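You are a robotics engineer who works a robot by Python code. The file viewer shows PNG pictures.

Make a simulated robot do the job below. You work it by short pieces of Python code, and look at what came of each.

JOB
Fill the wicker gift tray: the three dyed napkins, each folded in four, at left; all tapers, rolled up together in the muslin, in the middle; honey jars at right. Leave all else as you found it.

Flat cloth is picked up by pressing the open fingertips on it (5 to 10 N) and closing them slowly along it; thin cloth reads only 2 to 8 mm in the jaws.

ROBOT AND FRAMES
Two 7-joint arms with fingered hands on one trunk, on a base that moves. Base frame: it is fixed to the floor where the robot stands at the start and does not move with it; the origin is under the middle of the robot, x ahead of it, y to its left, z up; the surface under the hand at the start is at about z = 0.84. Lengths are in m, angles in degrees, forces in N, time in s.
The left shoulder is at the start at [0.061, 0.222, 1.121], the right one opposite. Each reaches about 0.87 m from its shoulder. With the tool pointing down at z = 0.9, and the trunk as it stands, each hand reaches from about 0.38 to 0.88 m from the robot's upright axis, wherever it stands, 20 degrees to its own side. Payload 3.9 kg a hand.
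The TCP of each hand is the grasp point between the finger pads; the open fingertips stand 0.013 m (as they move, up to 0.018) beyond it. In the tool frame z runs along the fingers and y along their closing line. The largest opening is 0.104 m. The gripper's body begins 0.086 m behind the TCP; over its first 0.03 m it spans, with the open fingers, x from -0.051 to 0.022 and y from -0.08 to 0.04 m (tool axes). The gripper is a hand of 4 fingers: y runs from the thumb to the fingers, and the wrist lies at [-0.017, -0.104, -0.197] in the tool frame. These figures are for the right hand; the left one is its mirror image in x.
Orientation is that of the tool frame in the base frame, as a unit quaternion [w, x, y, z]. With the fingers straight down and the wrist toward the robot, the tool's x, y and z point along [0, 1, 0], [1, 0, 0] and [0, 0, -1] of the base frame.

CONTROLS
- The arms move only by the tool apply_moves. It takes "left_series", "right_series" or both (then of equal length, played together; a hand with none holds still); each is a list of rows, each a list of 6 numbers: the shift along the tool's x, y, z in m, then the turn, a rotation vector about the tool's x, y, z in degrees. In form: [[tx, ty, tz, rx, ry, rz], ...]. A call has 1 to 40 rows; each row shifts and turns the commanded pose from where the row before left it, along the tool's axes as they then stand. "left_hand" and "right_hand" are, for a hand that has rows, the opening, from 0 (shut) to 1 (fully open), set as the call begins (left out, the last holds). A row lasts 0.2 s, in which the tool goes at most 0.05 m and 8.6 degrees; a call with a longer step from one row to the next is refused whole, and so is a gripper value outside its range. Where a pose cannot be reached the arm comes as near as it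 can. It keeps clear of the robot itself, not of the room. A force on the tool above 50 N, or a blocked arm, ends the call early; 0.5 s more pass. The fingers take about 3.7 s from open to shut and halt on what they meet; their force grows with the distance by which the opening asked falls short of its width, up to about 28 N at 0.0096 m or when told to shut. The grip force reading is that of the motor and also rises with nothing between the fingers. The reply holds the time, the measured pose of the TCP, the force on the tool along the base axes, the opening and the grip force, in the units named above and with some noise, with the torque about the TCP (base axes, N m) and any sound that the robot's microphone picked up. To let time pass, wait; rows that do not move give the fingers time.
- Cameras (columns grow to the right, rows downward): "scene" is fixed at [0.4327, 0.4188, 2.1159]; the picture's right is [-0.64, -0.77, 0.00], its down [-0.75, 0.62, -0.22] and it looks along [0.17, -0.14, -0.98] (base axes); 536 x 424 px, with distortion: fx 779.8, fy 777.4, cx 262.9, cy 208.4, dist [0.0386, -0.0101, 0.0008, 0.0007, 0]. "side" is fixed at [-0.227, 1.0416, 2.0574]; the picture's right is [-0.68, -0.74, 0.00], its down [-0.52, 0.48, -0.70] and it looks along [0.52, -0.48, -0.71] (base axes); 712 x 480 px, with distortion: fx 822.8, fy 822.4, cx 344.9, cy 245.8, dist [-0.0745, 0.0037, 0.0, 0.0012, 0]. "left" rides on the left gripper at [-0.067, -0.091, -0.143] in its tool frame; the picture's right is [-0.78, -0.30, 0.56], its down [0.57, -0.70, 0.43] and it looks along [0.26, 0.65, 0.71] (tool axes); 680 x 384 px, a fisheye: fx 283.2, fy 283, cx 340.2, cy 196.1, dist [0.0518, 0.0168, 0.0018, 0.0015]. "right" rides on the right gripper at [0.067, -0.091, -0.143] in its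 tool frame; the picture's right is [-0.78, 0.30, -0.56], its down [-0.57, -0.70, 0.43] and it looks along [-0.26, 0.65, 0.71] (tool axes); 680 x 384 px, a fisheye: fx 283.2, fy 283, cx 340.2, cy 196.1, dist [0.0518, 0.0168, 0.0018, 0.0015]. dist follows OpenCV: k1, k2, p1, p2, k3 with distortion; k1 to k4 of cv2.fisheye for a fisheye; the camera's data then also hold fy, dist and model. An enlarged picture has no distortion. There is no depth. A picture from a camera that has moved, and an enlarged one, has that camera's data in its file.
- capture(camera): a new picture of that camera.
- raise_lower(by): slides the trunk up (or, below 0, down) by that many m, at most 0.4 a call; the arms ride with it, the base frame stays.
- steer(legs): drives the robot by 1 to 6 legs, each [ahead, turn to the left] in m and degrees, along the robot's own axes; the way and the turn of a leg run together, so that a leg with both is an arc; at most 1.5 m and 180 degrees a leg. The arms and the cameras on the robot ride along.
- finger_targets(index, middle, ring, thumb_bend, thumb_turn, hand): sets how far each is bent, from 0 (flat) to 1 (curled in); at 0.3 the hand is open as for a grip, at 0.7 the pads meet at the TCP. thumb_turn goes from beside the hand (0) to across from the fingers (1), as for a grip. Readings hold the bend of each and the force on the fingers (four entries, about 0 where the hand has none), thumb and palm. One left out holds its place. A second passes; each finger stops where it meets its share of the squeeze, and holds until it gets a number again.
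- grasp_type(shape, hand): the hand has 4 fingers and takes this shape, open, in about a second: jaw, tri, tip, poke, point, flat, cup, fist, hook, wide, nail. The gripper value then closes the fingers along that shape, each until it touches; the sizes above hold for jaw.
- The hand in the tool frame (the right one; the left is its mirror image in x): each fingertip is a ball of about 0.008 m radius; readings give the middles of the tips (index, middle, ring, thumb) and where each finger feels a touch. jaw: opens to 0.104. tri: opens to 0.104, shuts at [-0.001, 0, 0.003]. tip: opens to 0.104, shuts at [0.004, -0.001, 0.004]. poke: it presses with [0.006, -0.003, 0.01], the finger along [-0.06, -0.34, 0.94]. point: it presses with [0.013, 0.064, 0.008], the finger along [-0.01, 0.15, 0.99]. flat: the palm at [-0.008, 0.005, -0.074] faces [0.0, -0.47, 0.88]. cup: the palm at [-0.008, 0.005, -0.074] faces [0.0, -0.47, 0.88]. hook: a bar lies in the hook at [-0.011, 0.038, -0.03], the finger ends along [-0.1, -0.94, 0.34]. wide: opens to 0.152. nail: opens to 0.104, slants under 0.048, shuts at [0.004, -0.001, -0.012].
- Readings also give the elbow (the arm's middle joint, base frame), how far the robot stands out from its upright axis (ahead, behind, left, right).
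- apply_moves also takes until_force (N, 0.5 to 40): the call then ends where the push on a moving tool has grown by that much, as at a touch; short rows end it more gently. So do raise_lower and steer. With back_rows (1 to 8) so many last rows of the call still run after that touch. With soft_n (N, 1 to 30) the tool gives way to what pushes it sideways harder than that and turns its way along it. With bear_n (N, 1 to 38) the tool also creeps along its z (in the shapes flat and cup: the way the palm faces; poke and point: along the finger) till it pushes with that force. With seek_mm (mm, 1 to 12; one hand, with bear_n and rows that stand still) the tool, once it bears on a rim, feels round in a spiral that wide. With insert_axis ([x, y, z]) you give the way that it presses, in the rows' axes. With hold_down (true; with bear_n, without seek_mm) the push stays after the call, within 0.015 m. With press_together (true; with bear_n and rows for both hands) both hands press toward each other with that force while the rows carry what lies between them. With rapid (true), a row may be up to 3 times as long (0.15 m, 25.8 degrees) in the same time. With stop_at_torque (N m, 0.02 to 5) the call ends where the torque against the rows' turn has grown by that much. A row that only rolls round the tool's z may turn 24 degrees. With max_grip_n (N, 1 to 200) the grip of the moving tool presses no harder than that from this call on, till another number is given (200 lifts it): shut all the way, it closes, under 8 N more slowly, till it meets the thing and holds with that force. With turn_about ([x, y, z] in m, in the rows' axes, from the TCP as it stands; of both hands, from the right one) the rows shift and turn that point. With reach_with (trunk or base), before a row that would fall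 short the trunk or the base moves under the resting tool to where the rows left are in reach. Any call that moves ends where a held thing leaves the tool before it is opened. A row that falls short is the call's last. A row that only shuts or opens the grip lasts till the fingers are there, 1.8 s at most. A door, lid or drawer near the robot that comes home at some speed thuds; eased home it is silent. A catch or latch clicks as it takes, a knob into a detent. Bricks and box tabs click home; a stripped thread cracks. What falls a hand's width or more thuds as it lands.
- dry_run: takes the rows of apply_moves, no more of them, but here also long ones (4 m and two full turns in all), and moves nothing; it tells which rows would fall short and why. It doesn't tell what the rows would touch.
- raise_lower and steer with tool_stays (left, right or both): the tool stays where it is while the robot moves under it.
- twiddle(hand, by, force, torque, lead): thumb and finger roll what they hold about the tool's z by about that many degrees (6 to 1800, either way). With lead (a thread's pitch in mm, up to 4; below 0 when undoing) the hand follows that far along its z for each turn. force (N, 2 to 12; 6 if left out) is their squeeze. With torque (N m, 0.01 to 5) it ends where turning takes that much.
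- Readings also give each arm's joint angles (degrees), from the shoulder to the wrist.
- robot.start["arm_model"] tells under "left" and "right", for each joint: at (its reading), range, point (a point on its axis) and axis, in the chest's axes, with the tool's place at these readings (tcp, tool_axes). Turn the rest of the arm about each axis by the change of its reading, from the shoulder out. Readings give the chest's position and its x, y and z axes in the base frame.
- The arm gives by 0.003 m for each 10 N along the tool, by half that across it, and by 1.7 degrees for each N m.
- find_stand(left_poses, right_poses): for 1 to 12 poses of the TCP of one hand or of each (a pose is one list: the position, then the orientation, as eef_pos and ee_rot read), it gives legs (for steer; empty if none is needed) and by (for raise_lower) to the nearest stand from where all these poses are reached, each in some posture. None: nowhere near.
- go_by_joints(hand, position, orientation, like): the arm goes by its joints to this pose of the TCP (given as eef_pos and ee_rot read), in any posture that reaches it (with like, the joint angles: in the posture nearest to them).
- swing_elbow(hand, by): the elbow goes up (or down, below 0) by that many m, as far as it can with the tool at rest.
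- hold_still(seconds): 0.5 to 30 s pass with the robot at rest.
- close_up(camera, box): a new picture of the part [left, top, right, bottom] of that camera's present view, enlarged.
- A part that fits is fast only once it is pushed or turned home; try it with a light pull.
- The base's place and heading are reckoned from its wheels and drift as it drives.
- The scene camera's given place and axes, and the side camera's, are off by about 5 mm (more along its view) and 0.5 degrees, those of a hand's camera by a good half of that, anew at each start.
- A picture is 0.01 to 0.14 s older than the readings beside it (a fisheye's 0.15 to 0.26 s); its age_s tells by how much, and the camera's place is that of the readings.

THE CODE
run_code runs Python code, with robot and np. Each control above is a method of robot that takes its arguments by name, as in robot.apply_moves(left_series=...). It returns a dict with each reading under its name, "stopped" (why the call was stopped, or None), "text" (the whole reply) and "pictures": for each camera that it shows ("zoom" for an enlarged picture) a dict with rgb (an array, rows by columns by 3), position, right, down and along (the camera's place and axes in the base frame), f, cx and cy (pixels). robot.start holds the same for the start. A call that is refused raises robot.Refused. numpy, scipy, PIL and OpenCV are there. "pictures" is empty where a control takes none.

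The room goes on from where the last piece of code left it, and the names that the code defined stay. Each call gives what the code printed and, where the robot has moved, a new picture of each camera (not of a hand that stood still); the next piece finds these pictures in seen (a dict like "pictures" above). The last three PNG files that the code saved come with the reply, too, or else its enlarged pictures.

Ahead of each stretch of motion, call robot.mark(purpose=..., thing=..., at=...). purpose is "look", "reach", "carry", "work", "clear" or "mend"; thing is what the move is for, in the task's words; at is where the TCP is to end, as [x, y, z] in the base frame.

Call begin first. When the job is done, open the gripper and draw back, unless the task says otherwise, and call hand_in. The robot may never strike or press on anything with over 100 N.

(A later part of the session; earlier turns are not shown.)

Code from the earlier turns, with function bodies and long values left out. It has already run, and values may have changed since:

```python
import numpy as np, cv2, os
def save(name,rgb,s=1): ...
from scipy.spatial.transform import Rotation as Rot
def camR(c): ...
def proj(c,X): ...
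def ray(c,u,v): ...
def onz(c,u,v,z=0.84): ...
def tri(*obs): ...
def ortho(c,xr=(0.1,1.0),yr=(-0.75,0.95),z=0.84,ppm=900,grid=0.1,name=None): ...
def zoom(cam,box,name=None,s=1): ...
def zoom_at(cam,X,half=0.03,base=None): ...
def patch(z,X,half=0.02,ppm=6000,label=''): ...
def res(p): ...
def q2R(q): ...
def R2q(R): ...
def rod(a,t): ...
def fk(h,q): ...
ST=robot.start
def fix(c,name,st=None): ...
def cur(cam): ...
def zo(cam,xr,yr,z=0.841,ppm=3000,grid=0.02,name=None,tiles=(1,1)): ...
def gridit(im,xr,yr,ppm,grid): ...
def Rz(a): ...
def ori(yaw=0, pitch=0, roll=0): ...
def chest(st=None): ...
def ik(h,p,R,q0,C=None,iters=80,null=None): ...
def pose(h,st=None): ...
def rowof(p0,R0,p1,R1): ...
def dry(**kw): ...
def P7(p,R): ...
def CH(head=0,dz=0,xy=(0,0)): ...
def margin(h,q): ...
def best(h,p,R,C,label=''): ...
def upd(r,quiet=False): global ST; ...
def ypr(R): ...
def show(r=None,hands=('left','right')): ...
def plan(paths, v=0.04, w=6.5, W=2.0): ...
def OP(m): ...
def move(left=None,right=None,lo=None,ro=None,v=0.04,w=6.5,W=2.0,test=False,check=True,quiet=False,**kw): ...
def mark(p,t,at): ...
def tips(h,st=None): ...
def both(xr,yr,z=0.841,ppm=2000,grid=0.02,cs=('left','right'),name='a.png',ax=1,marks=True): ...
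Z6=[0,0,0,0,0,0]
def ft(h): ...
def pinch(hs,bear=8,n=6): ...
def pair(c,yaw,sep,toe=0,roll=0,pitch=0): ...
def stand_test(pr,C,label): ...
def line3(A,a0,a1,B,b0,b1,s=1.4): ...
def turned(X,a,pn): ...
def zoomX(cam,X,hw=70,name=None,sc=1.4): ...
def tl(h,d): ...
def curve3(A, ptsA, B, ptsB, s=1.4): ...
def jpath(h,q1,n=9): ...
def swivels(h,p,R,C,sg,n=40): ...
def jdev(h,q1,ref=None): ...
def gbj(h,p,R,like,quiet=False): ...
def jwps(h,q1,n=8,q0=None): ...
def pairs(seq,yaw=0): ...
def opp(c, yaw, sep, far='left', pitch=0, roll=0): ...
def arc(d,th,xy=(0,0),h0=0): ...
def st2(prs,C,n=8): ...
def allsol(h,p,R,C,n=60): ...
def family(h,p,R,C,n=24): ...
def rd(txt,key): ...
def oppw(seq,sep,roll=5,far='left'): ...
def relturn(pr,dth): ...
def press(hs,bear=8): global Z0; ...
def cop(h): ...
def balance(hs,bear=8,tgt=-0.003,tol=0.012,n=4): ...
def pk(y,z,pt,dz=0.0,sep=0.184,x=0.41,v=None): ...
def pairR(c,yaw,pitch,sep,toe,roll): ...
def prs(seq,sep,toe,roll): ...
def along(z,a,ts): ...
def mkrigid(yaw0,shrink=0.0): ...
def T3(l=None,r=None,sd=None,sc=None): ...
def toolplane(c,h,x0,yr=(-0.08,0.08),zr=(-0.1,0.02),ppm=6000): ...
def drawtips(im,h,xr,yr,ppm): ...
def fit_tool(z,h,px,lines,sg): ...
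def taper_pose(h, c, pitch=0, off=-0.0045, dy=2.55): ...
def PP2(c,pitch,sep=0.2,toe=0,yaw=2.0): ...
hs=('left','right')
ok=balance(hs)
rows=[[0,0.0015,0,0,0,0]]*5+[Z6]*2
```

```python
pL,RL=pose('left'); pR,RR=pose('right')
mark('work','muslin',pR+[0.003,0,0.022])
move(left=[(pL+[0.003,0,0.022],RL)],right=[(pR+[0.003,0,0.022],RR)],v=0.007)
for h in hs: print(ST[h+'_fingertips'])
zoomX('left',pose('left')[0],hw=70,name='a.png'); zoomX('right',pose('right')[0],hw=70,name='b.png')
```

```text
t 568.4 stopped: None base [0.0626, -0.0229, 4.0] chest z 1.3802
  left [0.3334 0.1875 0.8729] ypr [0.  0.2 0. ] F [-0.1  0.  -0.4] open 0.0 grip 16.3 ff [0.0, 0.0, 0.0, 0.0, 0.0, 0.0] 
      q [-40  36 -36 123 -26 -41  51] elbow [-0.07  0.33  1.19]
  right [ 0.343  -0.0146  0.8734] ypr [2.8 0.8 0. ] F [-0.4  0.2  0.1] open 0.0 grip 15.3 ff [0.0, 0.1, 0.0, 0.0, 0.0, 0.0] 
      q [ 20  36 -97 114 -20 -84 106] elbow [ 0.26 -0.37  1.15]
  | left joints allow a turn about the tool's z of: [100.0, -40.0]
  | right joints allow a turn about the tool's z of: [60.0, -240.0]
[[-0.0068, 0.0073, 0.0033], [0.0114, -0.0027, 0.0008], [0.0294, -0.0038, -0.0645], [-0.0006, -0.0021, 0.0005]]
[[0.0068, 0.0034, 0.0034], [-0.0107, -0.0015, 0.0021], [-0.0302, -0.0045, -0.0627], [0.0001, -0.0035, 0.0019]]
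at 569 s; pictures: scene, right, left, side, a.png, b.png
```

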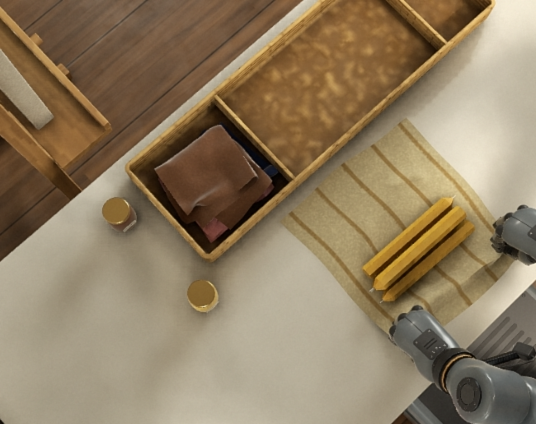

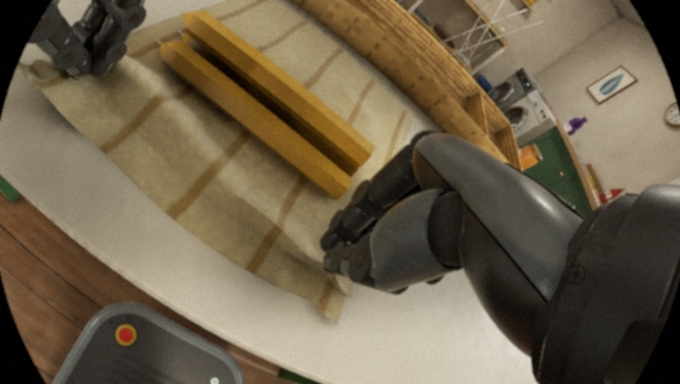

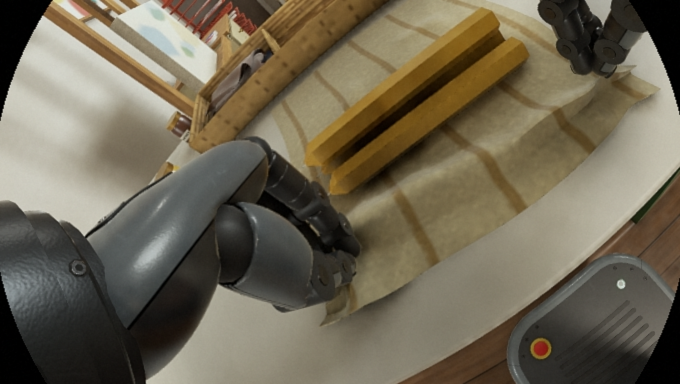

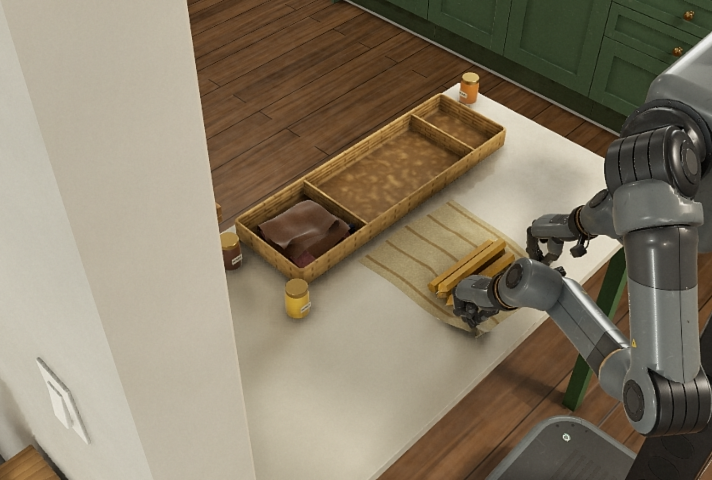

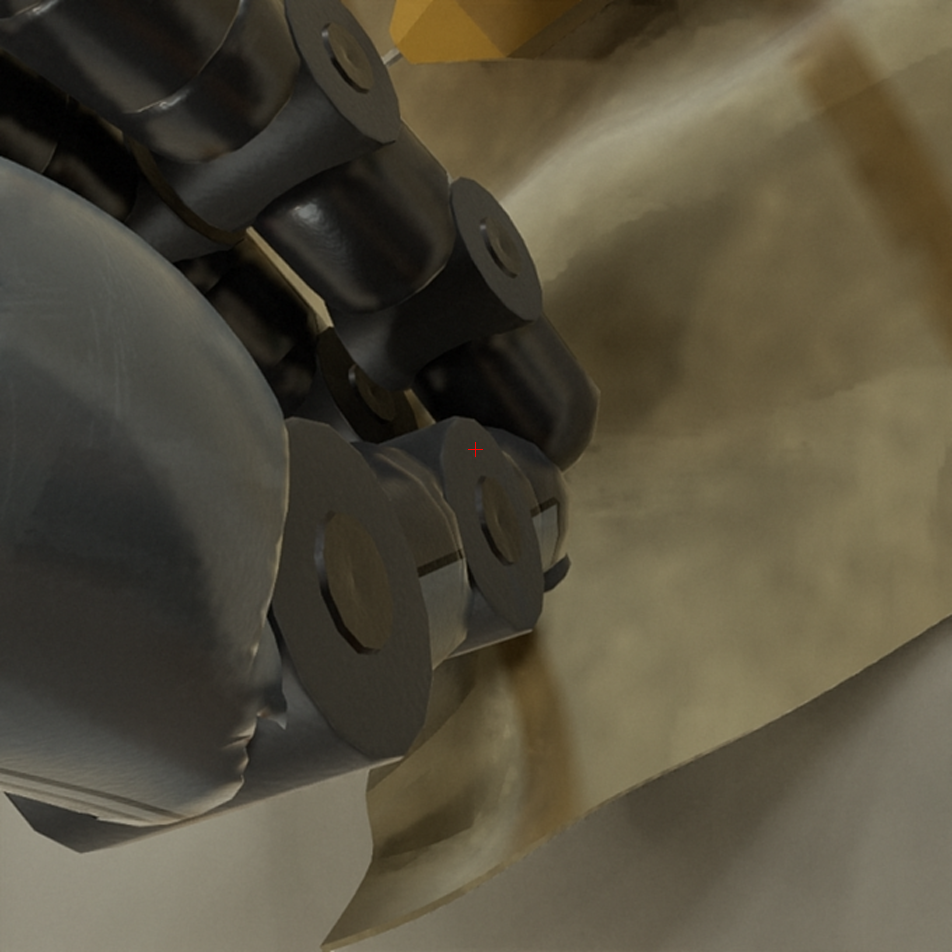

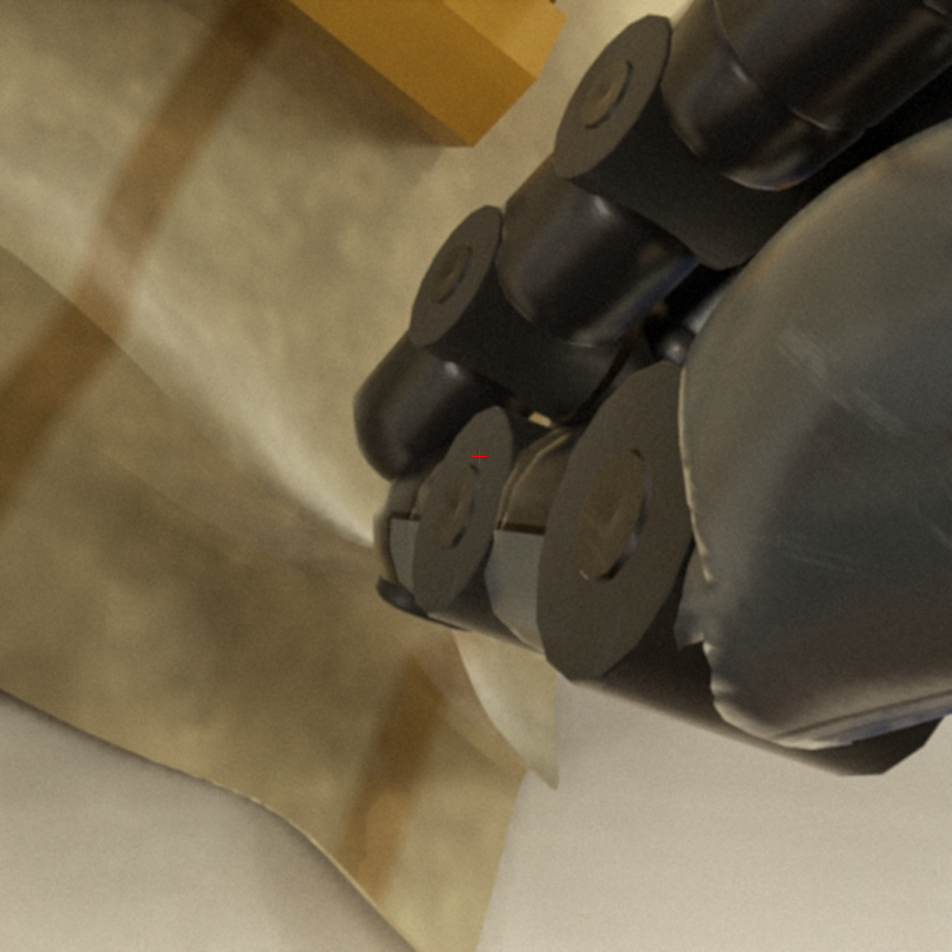

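```python
X0={'left':0.398,'right':0.404}; YY={'left':0.1875,'right':-0.0135}; YW={'left':0,'right':3}
def flap(seq,X0=X0,YY=YY):
    out={'left':[],'right':[]}
    for it in seq:
        for h in out:
            R=ori(YW[h],it[2]); P_=np.array([X0[h]+it[0],YY[h],0.843+it[1]])
            out[h].append((P_-0.010*R[:,2],R)+tuple(it[3:4]))
    return out
for pm in (50,60,70):
    print(pm); move(**flap([(-0.05,0.043,20),(-0.028,0.058,40),(-0.006,0.064,pm),(0.03,0.066,pm),(0.07,0.066,pm)]),test=True)
```

```text
50
12 rows; every row is in reach
60
14 rows; every row is in reach
70
15 rows; every row is in reach
at 569 s; pictures: scene, side
```

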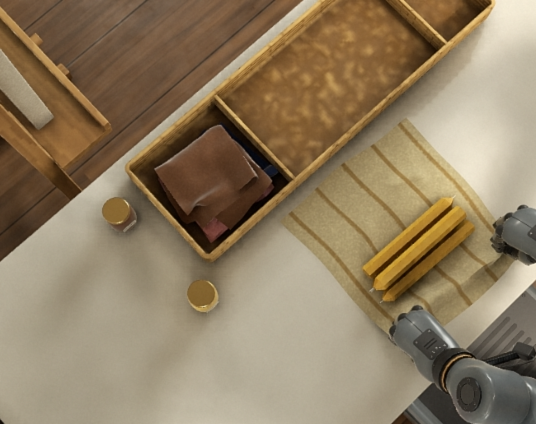

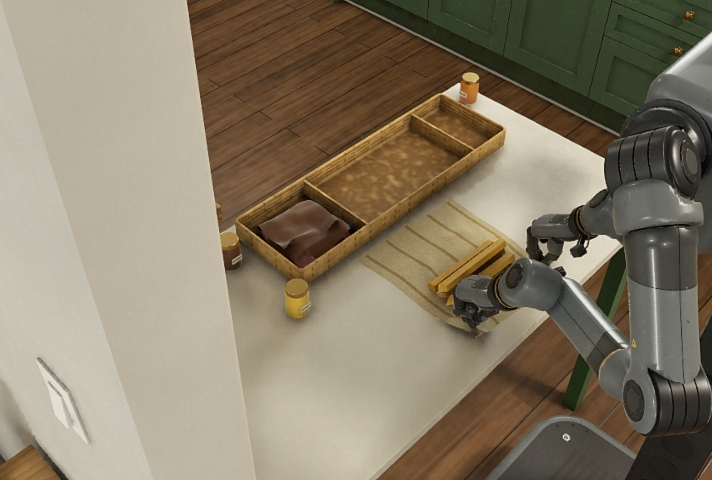

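```python
mark('work','muslin',(0.40,-0.0135,0.913))
move(**flap([(-0.05,0.043,18),(-0.030,0.058,38),(-0.010,0.065,52)]),v=0.012,w=6)
zoomX('side',[0.39,0.12,0.88],hw=75,name='a.png'); zoomX('scene',[0.40,0.09,0.88],hw=100,name='b.png')
```

```text
t 572.1 stopped: None base [0.0626, -0.0229, 4.0] chest z 1.3804
  left [0.396  0.1875 0.9146] ypr [-0.3 51.5 -0.2] F [-1.5 -0.1 -0.3] open 0.0 grip 15.2 ff [0.1, 0.0, 0.0, 0.0, 0.0, 0.1] 
      q [   6   30  -32  108   37 -107   36] elbow [0.16 0.34 1.12]
  right [ 0.4023 -0.0129  0.9139] ypr [ 3.2 52.   0.1] F [-0.3  1.3 -0.7] open 0.0 grip 2.9 ff [0.0, 0.0, 0.0, 0.0, 0.0, 0.0] 
      q [ 35  31 -68 103  58 -90  73] elbow [ 0.34 -0.34  1.18]
  | left joints allow a turn about the tool's z of: [130.0, -40.0]
  | right joints allow a turn about the tool's z of: [50.0, -130.0]
at 572 s; pictures: scene, right, left, side, a.png, b.png
```

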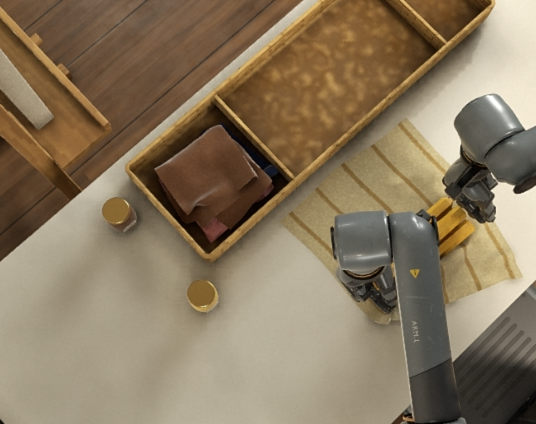

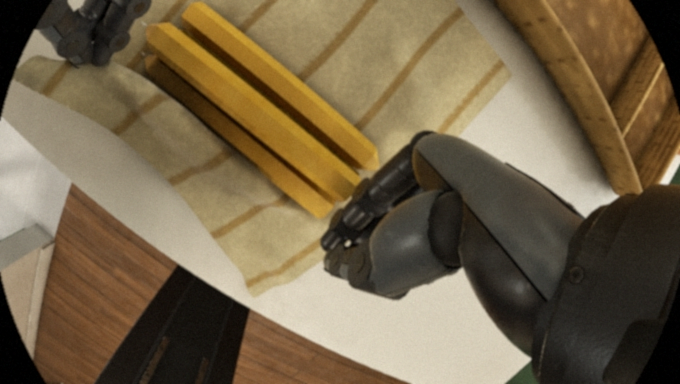

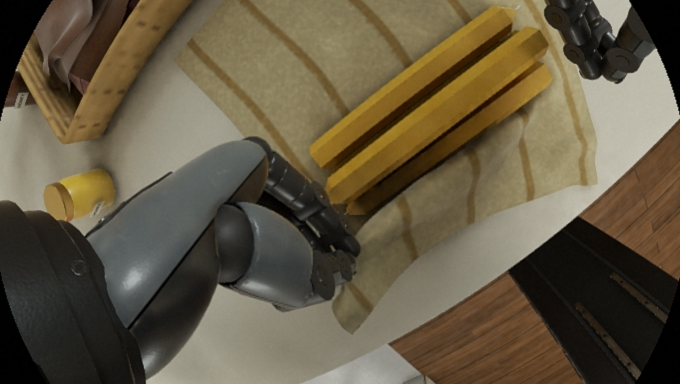

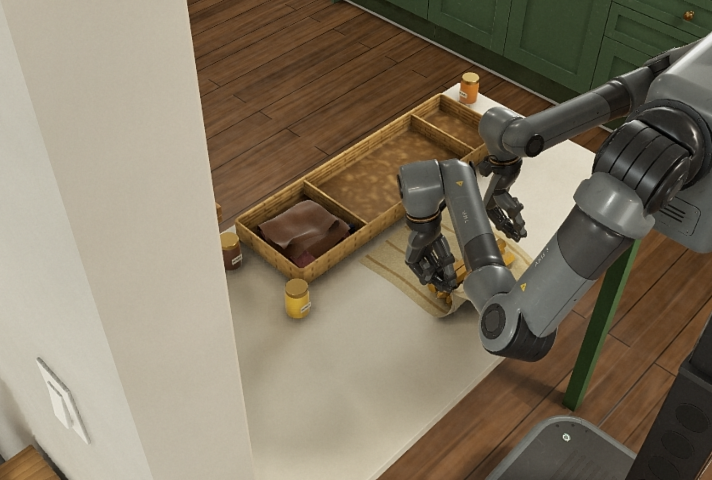

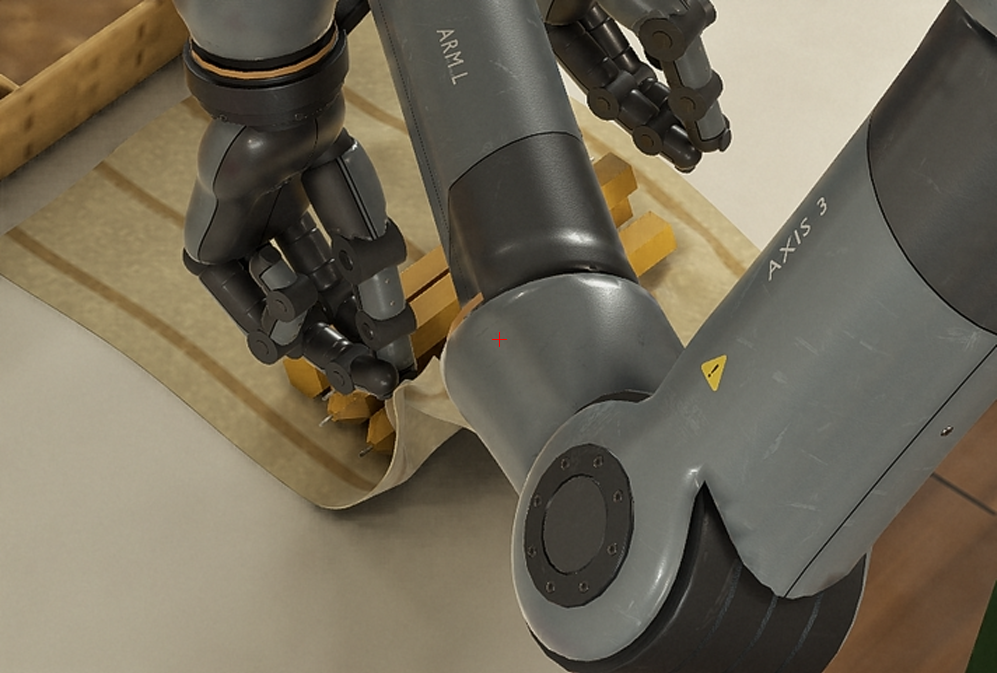

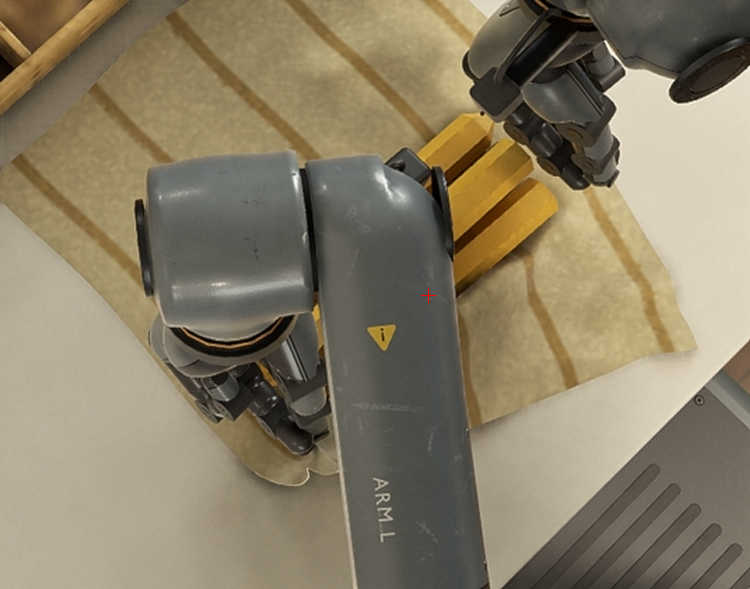

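```python
zl=zoomX('left',[0.35,0.08,0.86],hw=170,name='a.png'); zr=zoomX('right',[0.35,0.10,0.86],hw=150,name='b.png'); zc=zoomX('scene',[0.35,0.08,0.86],hw=85,name='c.png')
```

```text
at 572 s; pictures: a.png, b.png, c.png
```

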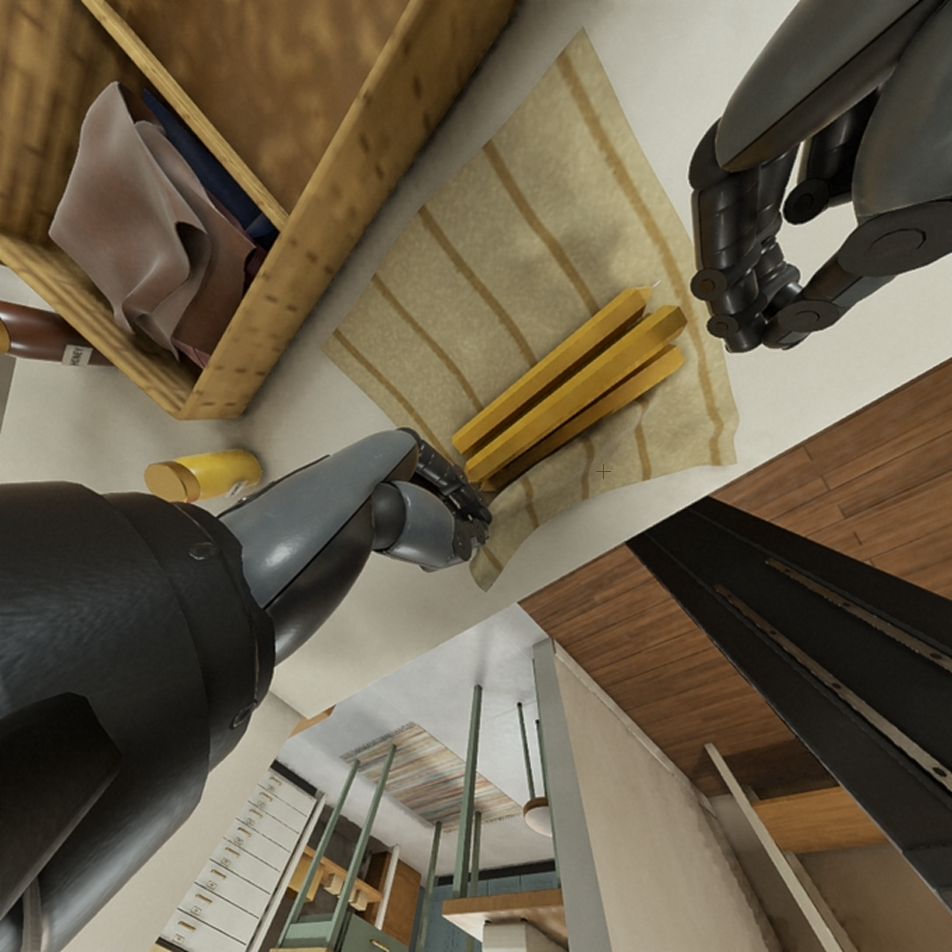

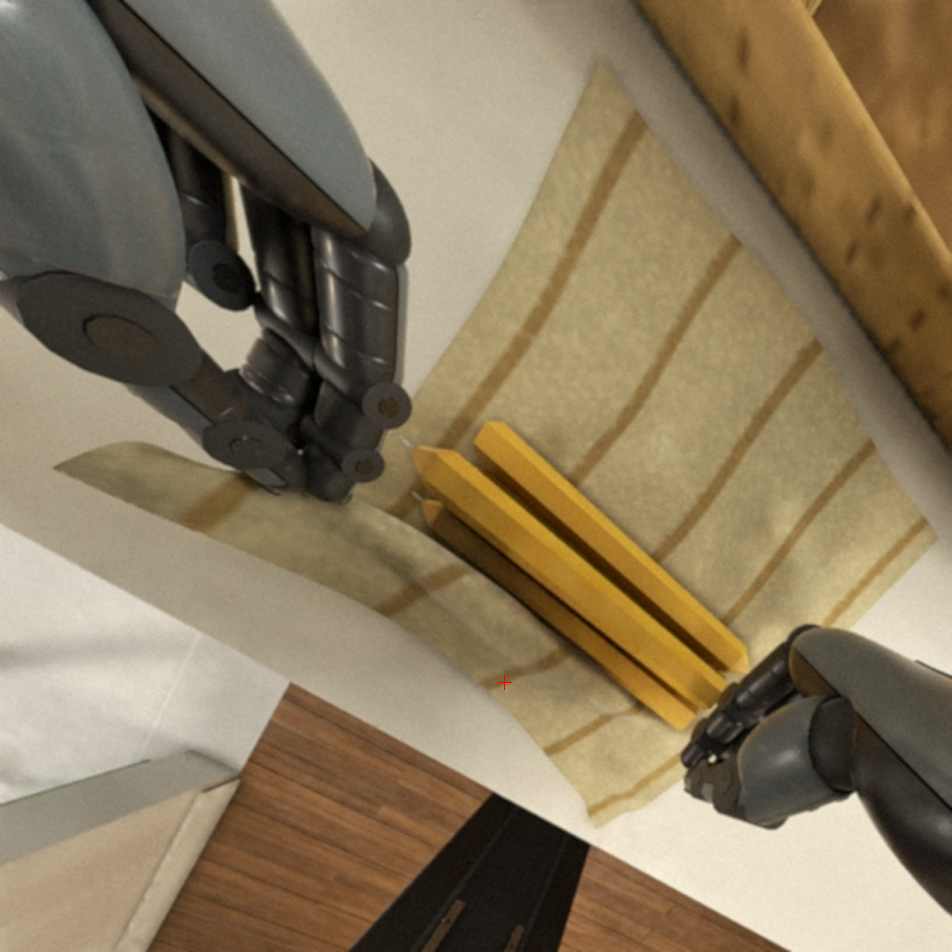

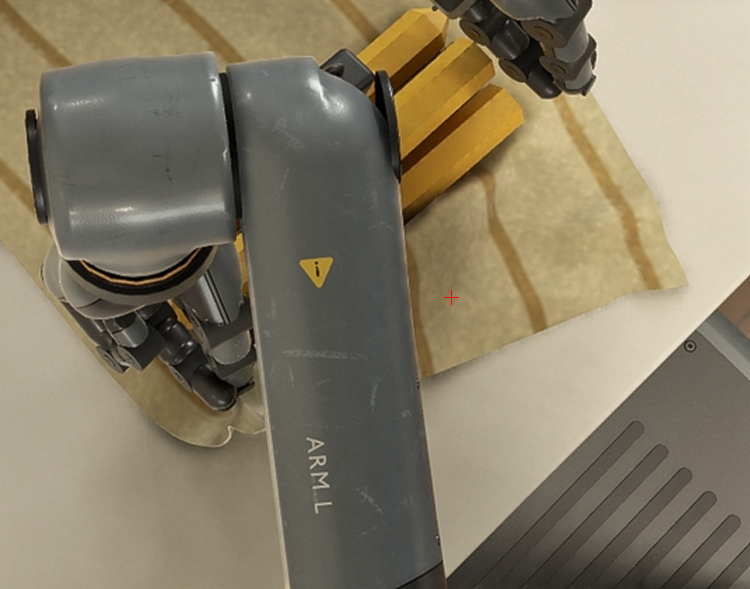

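```python
print('NR corner',T3((736,463),(594,827),sc=(688,286)))
print('s5',T3((716,464),(589,812),sc=(654,289)))
print('s4',T3((647,479),(546,753),sc=(539,331)))
print('s3',T3((585,499),(484,686),sc=(427,375)))
print('s2',T3((535,528),(381,612)))
print('s1',T3((497,571),(195,528)))
print('NL corner',T3((486,591),(54,467)))
```

```text
NR corner (array([ 0.2826, -0.0145,  0.8454]), [0.0044, 0.0037, 0.0022])
s5 (array([ 0.2913, -0.0021,  0.8447]), [0.0038, 0.0028, 0.0024])
s4 (array([0.3111, 0.0515, 0.8403]), [0.0043, 0.0027, 0.0025])
s3 (array([0.3306, 0.1095, 0.8463]), [0.0029, 0.0031, 0.0012])
s2 (array([0.3543, 0.1591, 0.8863]), [0.0019, 0.0019])
s1 (array([0.3618, 0.1956, 0.9261]), [0.0018, 0.0018])
NL corner (array([0.3743, 0.1938, 0.9582]), [0.0018, 0.0018])
at 572 s; pictures: none, as the robot has not moved
```

```python
Lq=flap([(-0.030,0.056,38),(-0.048,0.040,22)],YY={'left':0.183,'right':0})['left']
Rr=[((0.36,-0.02,0.905),ori(40,25)),((0.308,0.012,0.878),ori(75,0))]
if move(left=Lq,right=Rr,test=True):
    mark('mend','muslin',(0.308,0.012,0.878))
    move(left=Lq,right=Rr,ro=0.042,v=0.02)
    b=zo('right',(0.25,0.42),(-0.08,0.14),z=0.844,ppm=4000,grid=0.01); drawtips(b,'right',(0.25,0.42),(-0.08,0.14),4000); save('a.png',b)
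    zo('scene',(0.26,0.66),(-0.08,0.26),z=0.842,ppm=2400,grid=0.02,name='c.png',tiles=(2,2))
```

```text
16 rows; every row is in reach
t 575.8 stopped: None base [0.0626, -0.0229, 4.0] chest z 1.3805
  left [0.3537 0.1828 0.8919] ypr [-0.  22.1 -0.1] F [-0.9  0.2 -0.1] open 0.0 grip 15.7 ff [0.0, 0.0, 0.0, 0.0, 0.0, 0.0] 
      q [-20  39 -38 127   7 -75  41] elbow [0.03 0.36 1.15]
  right [0.3082 0.0117 0.8775] ypr [75.1 -0.1 -0.2] F [-0.7  0.3  0. ] open 0.0423 grip 0.1 ff [0.1, 0.0, 0.1, 0.0, 0.0, 0.0] 
      q [ 27  48 -97 121  -3 -38  40] elbow [ 0.28 -0.42  1.19]
  | left joints allow a turn about the tool's z of: [240.0, -80.0]
  | right joints allow a turn about the tool's z of: [130.0, -70.0]
at 576 s; pictures: scene, right, left, side, a.png, c.png
```

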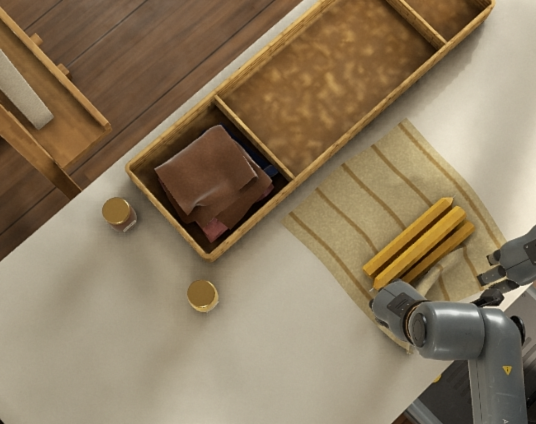

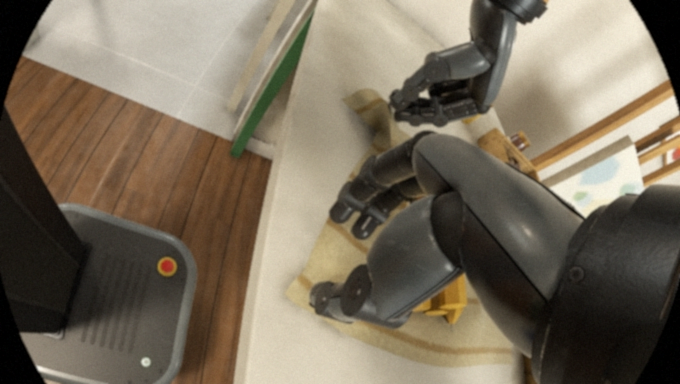

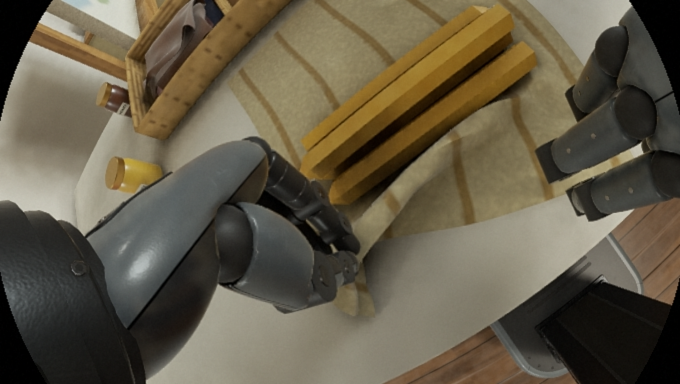

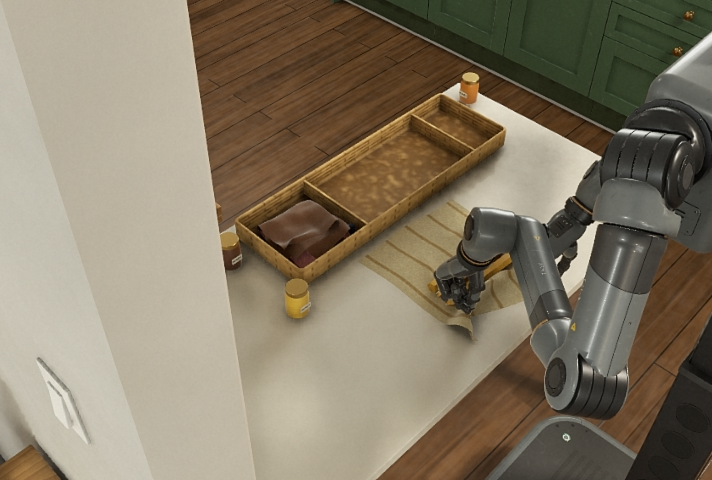

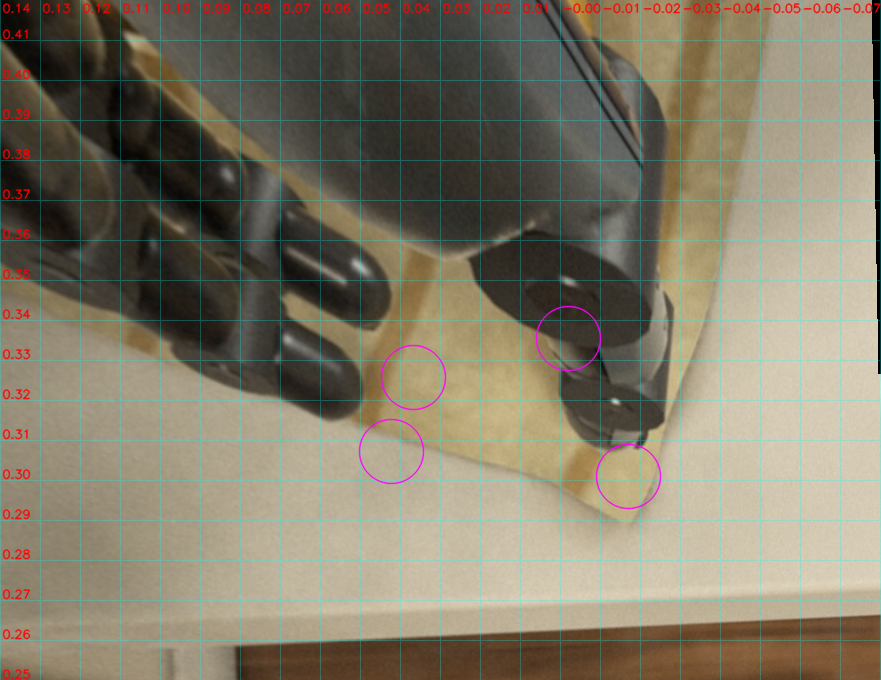

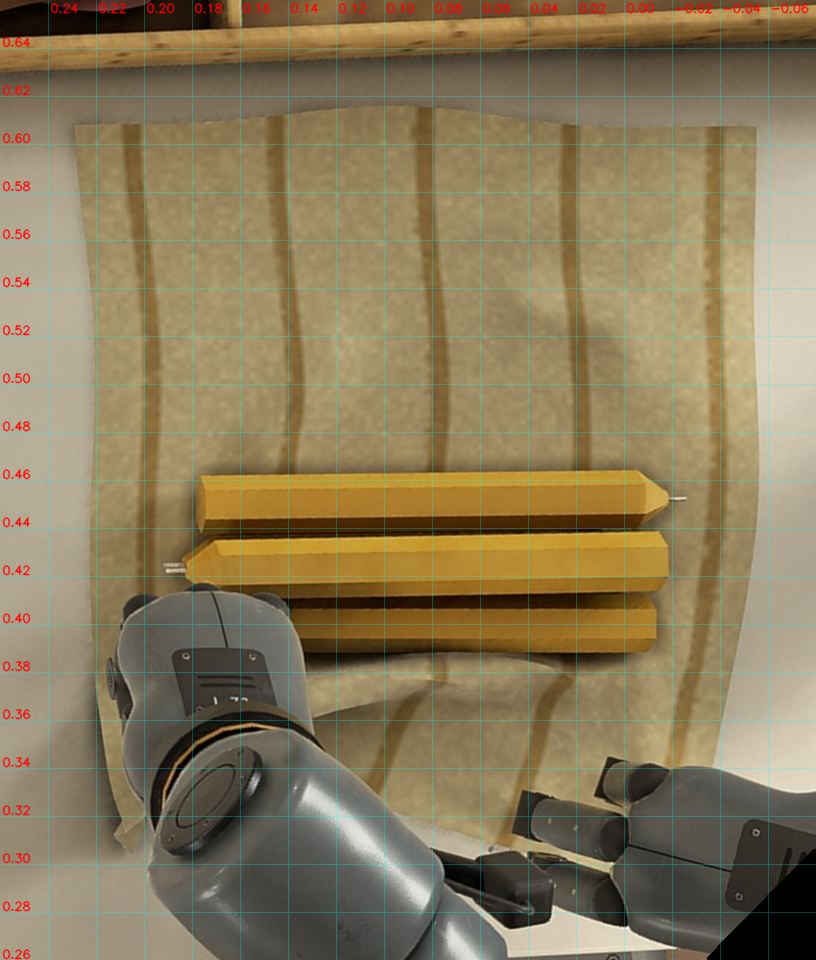

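```python
mark('mend','muslin',(0.3225,0.018,0.855))
move(right=[((0.3215,0.0175,0.868),ori(72,0.3)),((0.3225,0.018,0.8595),ori(72,0.3))],v=0.01,quiet=True)
press(('right',)); ok=balance(('right',)); print(ok); show(None,('right',))
b=zo('right',(0.27,0.38),(-0.05,0.09),z=0.844,ppm=5000,grid=0.01); drawtips(b,'right',(0.27,0.38),(-0.05,0.09),5000); save('a.png',b)
```

```text
cop {'right': 0.0153} [np.float64(-0.2)]
cop {'right': -0.0135} [np.float64(-0.2)]
True
t 579.8 stopped: None base [0.0626, -0.0229, 4.0] chest z 1.3805
  right [0.3222 0.0194 0.855 ] ypr [71.9 -0.2  0.1] F [ 1.  -0.1  9.4] open 0.0402 grip 0.0 ff [0.0, 0.1, 0.0, 0.0, 0.1, 0.1] 
      q [ 25  45 -95 114  -3 -36  41] elbow [ 0.28 -0.41  1.18]
  | right joints allow a turn about the tool's z of: [120.0, -70.0]
at 580 s; pictures: scene, right, side, a.png
```

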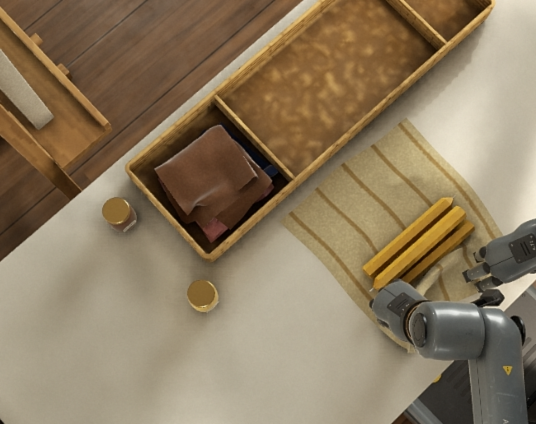

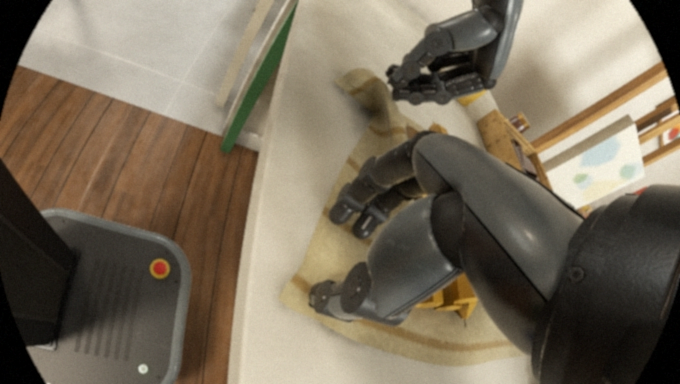

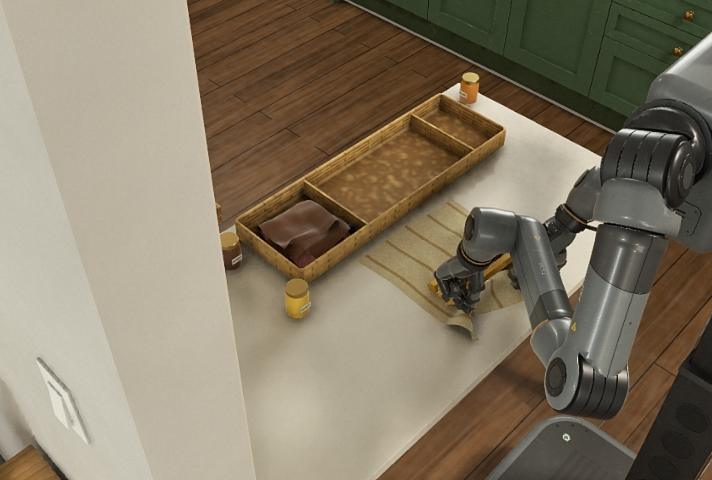

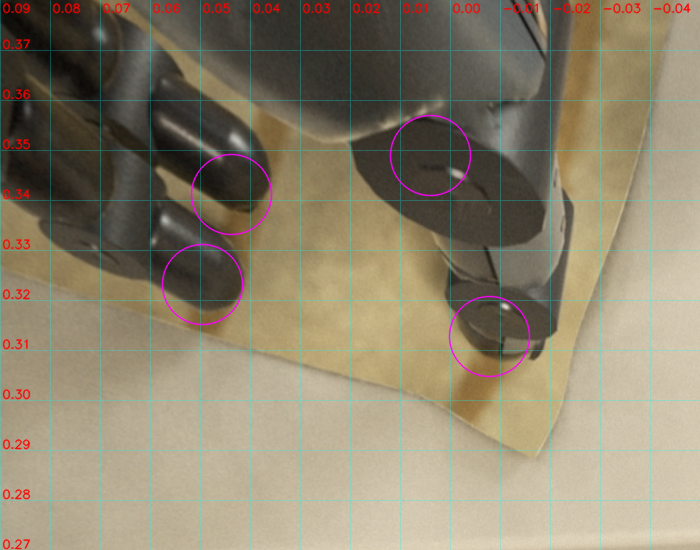

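```python
p,R=pose('right'); test=R@Rot.from_rotvec([np.radians(1),0,0]).as_matrix(); print('rx +1 ->',ypr(test),ypr(R))
sg=np.sign(ypr(test)[1]-ypr(R)[1])
rows=[[0,-0.002,0,float(sg*0.15),0,0]]+[[0,-0.002,0,0,0,0]]*6+[Z6]*2
upd(robot.apply_moves(right_series=rows,right_hand=0,bear_n=8,max_grip_n=16),True); show(None,hs)
print(ST['right_fingertips'])
zoomX('right',pose('right')[0],hw=70,name='b.png'); zoomX('left',pose('right')[0],hw=60,name='a.png')
```

```text
rx +1 -> [71.9  0.8  0.1] [71.9 -0.2  0.1]
t 582.2 stopped: None base [0.0626, -0.0229, 4.0] chest z 1.3805
  left [0.3537 0.1836 0.8921] ypr [-0.  22.3 -0.1] F [-0.8  0.2 -0.2] open 0.0024 grip 0.0 ff [0.0, 0.1, 0.0, 0.0, 0.1, 0.0] 
      q [-20  39 -38 127   7 -75  41] elbow [0.03 0.36 1.15]
  right [0.3178 0.008  0.855 ] ypr [71.9 -0.2  0.1] F [-0.2  2.3  8.8] open 0.0 grip 15.0 ff [0.1, 0.0, 0.1, 0.0, 0.3, 0.0] 
      q [ 24  47 -95 116  -5 -35  41] elbow [ 0.27 -0.42  1.18]
  | right joints allow a turn about the tool's z of: [130.0, -70.0]
[[0.0072, 0.0028, 0.0048], [-0.0106, 0.0028, 0.0043], [-0.03, -0.0062, -0.0538], [-0.0001, -0.0133, 0.0038]]
at 582 s; pictures: scene, right, side, b.png, a.png
```

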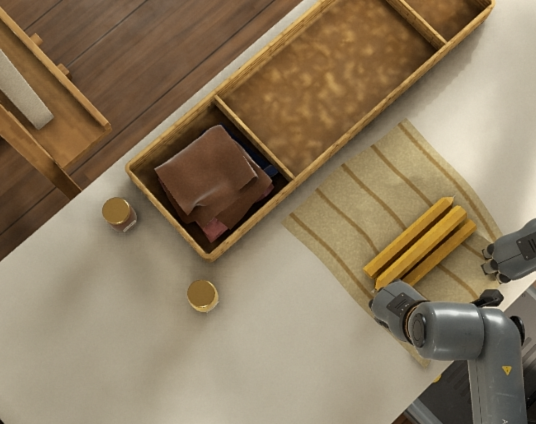

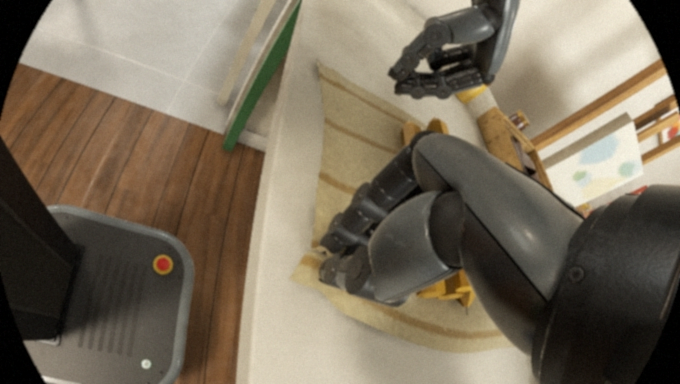

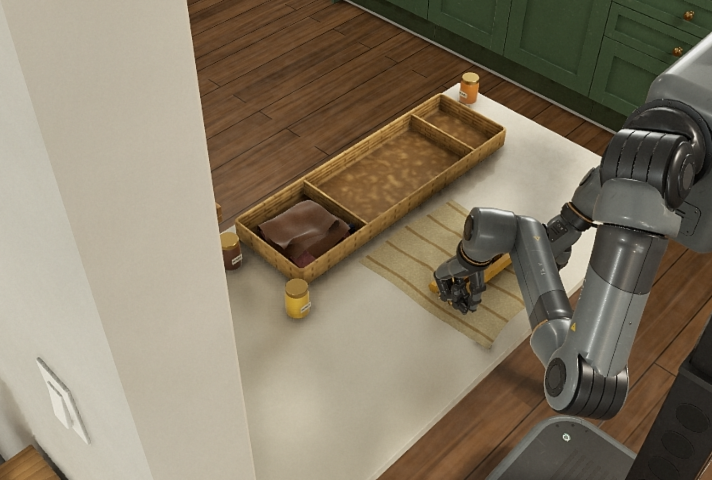

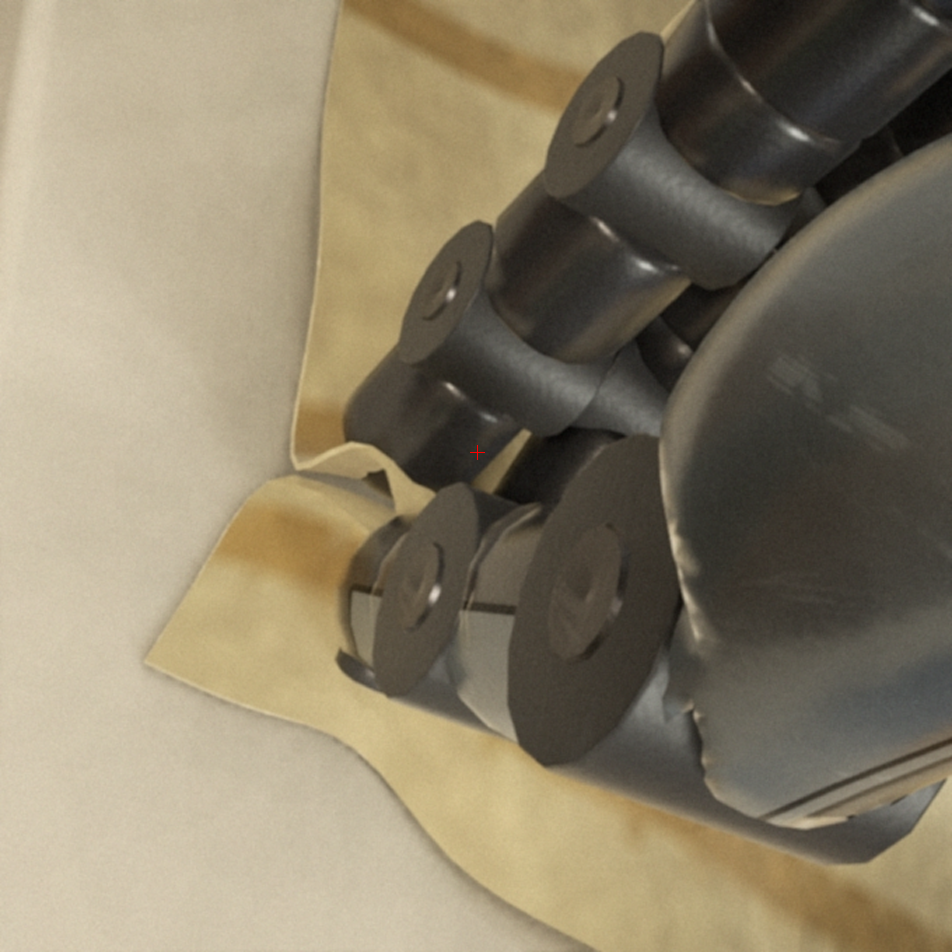

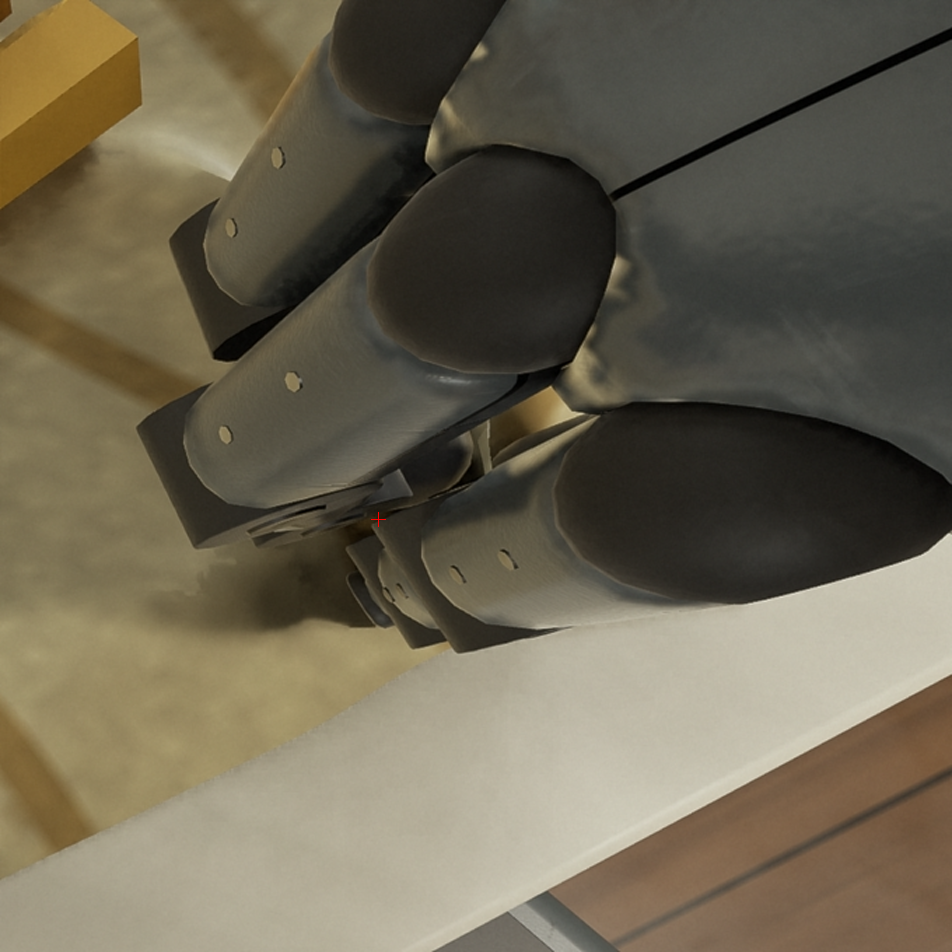

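```python
pR,RR=pose('right')
L=[((0.335,0.19,0.895),ori(-45,10)),((0.308,0.19,0.878),ori(-92,0))]
Rr=[(pR+[0,0.002,0.008],RR),(pR+[0.002,0.008,0.012],RR)]
if move(left=L,right=Rr,test=True):
    mark('mend','muslin',(0.308,0.19,0.878))
    move(left=L,right=Rr,lo=0.038,v=0.02)
    b=zo('left',(0.25,0.40),(0.10,0.26),z=0.842,ppm=4000,grid=0.01); drawtips(b,'left',(0.25,0.40),(0.10,0.26),4000); save('a.png',b)
    zo('scene',(0.26,0.66),(-0.08,0.26),z=0.842,ppm=2400,grid=0.02,name='c.png',tiles=(2,2))
```

```text
17 rows; every row is in reach
t 586.3 stopped: None base [0.0626, -0.0229, 4.0] chest z 1.3805
  left [0.308  0.1896 0.8779] ypr [-91.9   0.2  -0.1] F [-0.3  0.1 -0.4] open 0.0381 grip 0.0 ff [0.0, 0.0, 0.0, 0.0, 0.0, 0.0] 
      q [  5  77 -60 128  77 -35 -60] elbow [0.13 0.48 1.29]
  right [0.3194 0.0133 0.8628] ypr [71.8  0.1  0.1] F [-0.2  0.8  0.2] open 0.0 grip 15.9 ff [0.1, 0.0, 0.0, 0.0, 0.1, 0.1] 
      q [ 25  47 -95 117  -3 -37  41] elbow [ 0.28 -0.41  1.18]
  | left joints allow a turn about the tool's z of: [220.0, -100.0]
  | right joints allow a turn about the tool's z of: [130.0, -70.0]
at 587 s; pictures: scene, right, left, side, a.png, c.png
```

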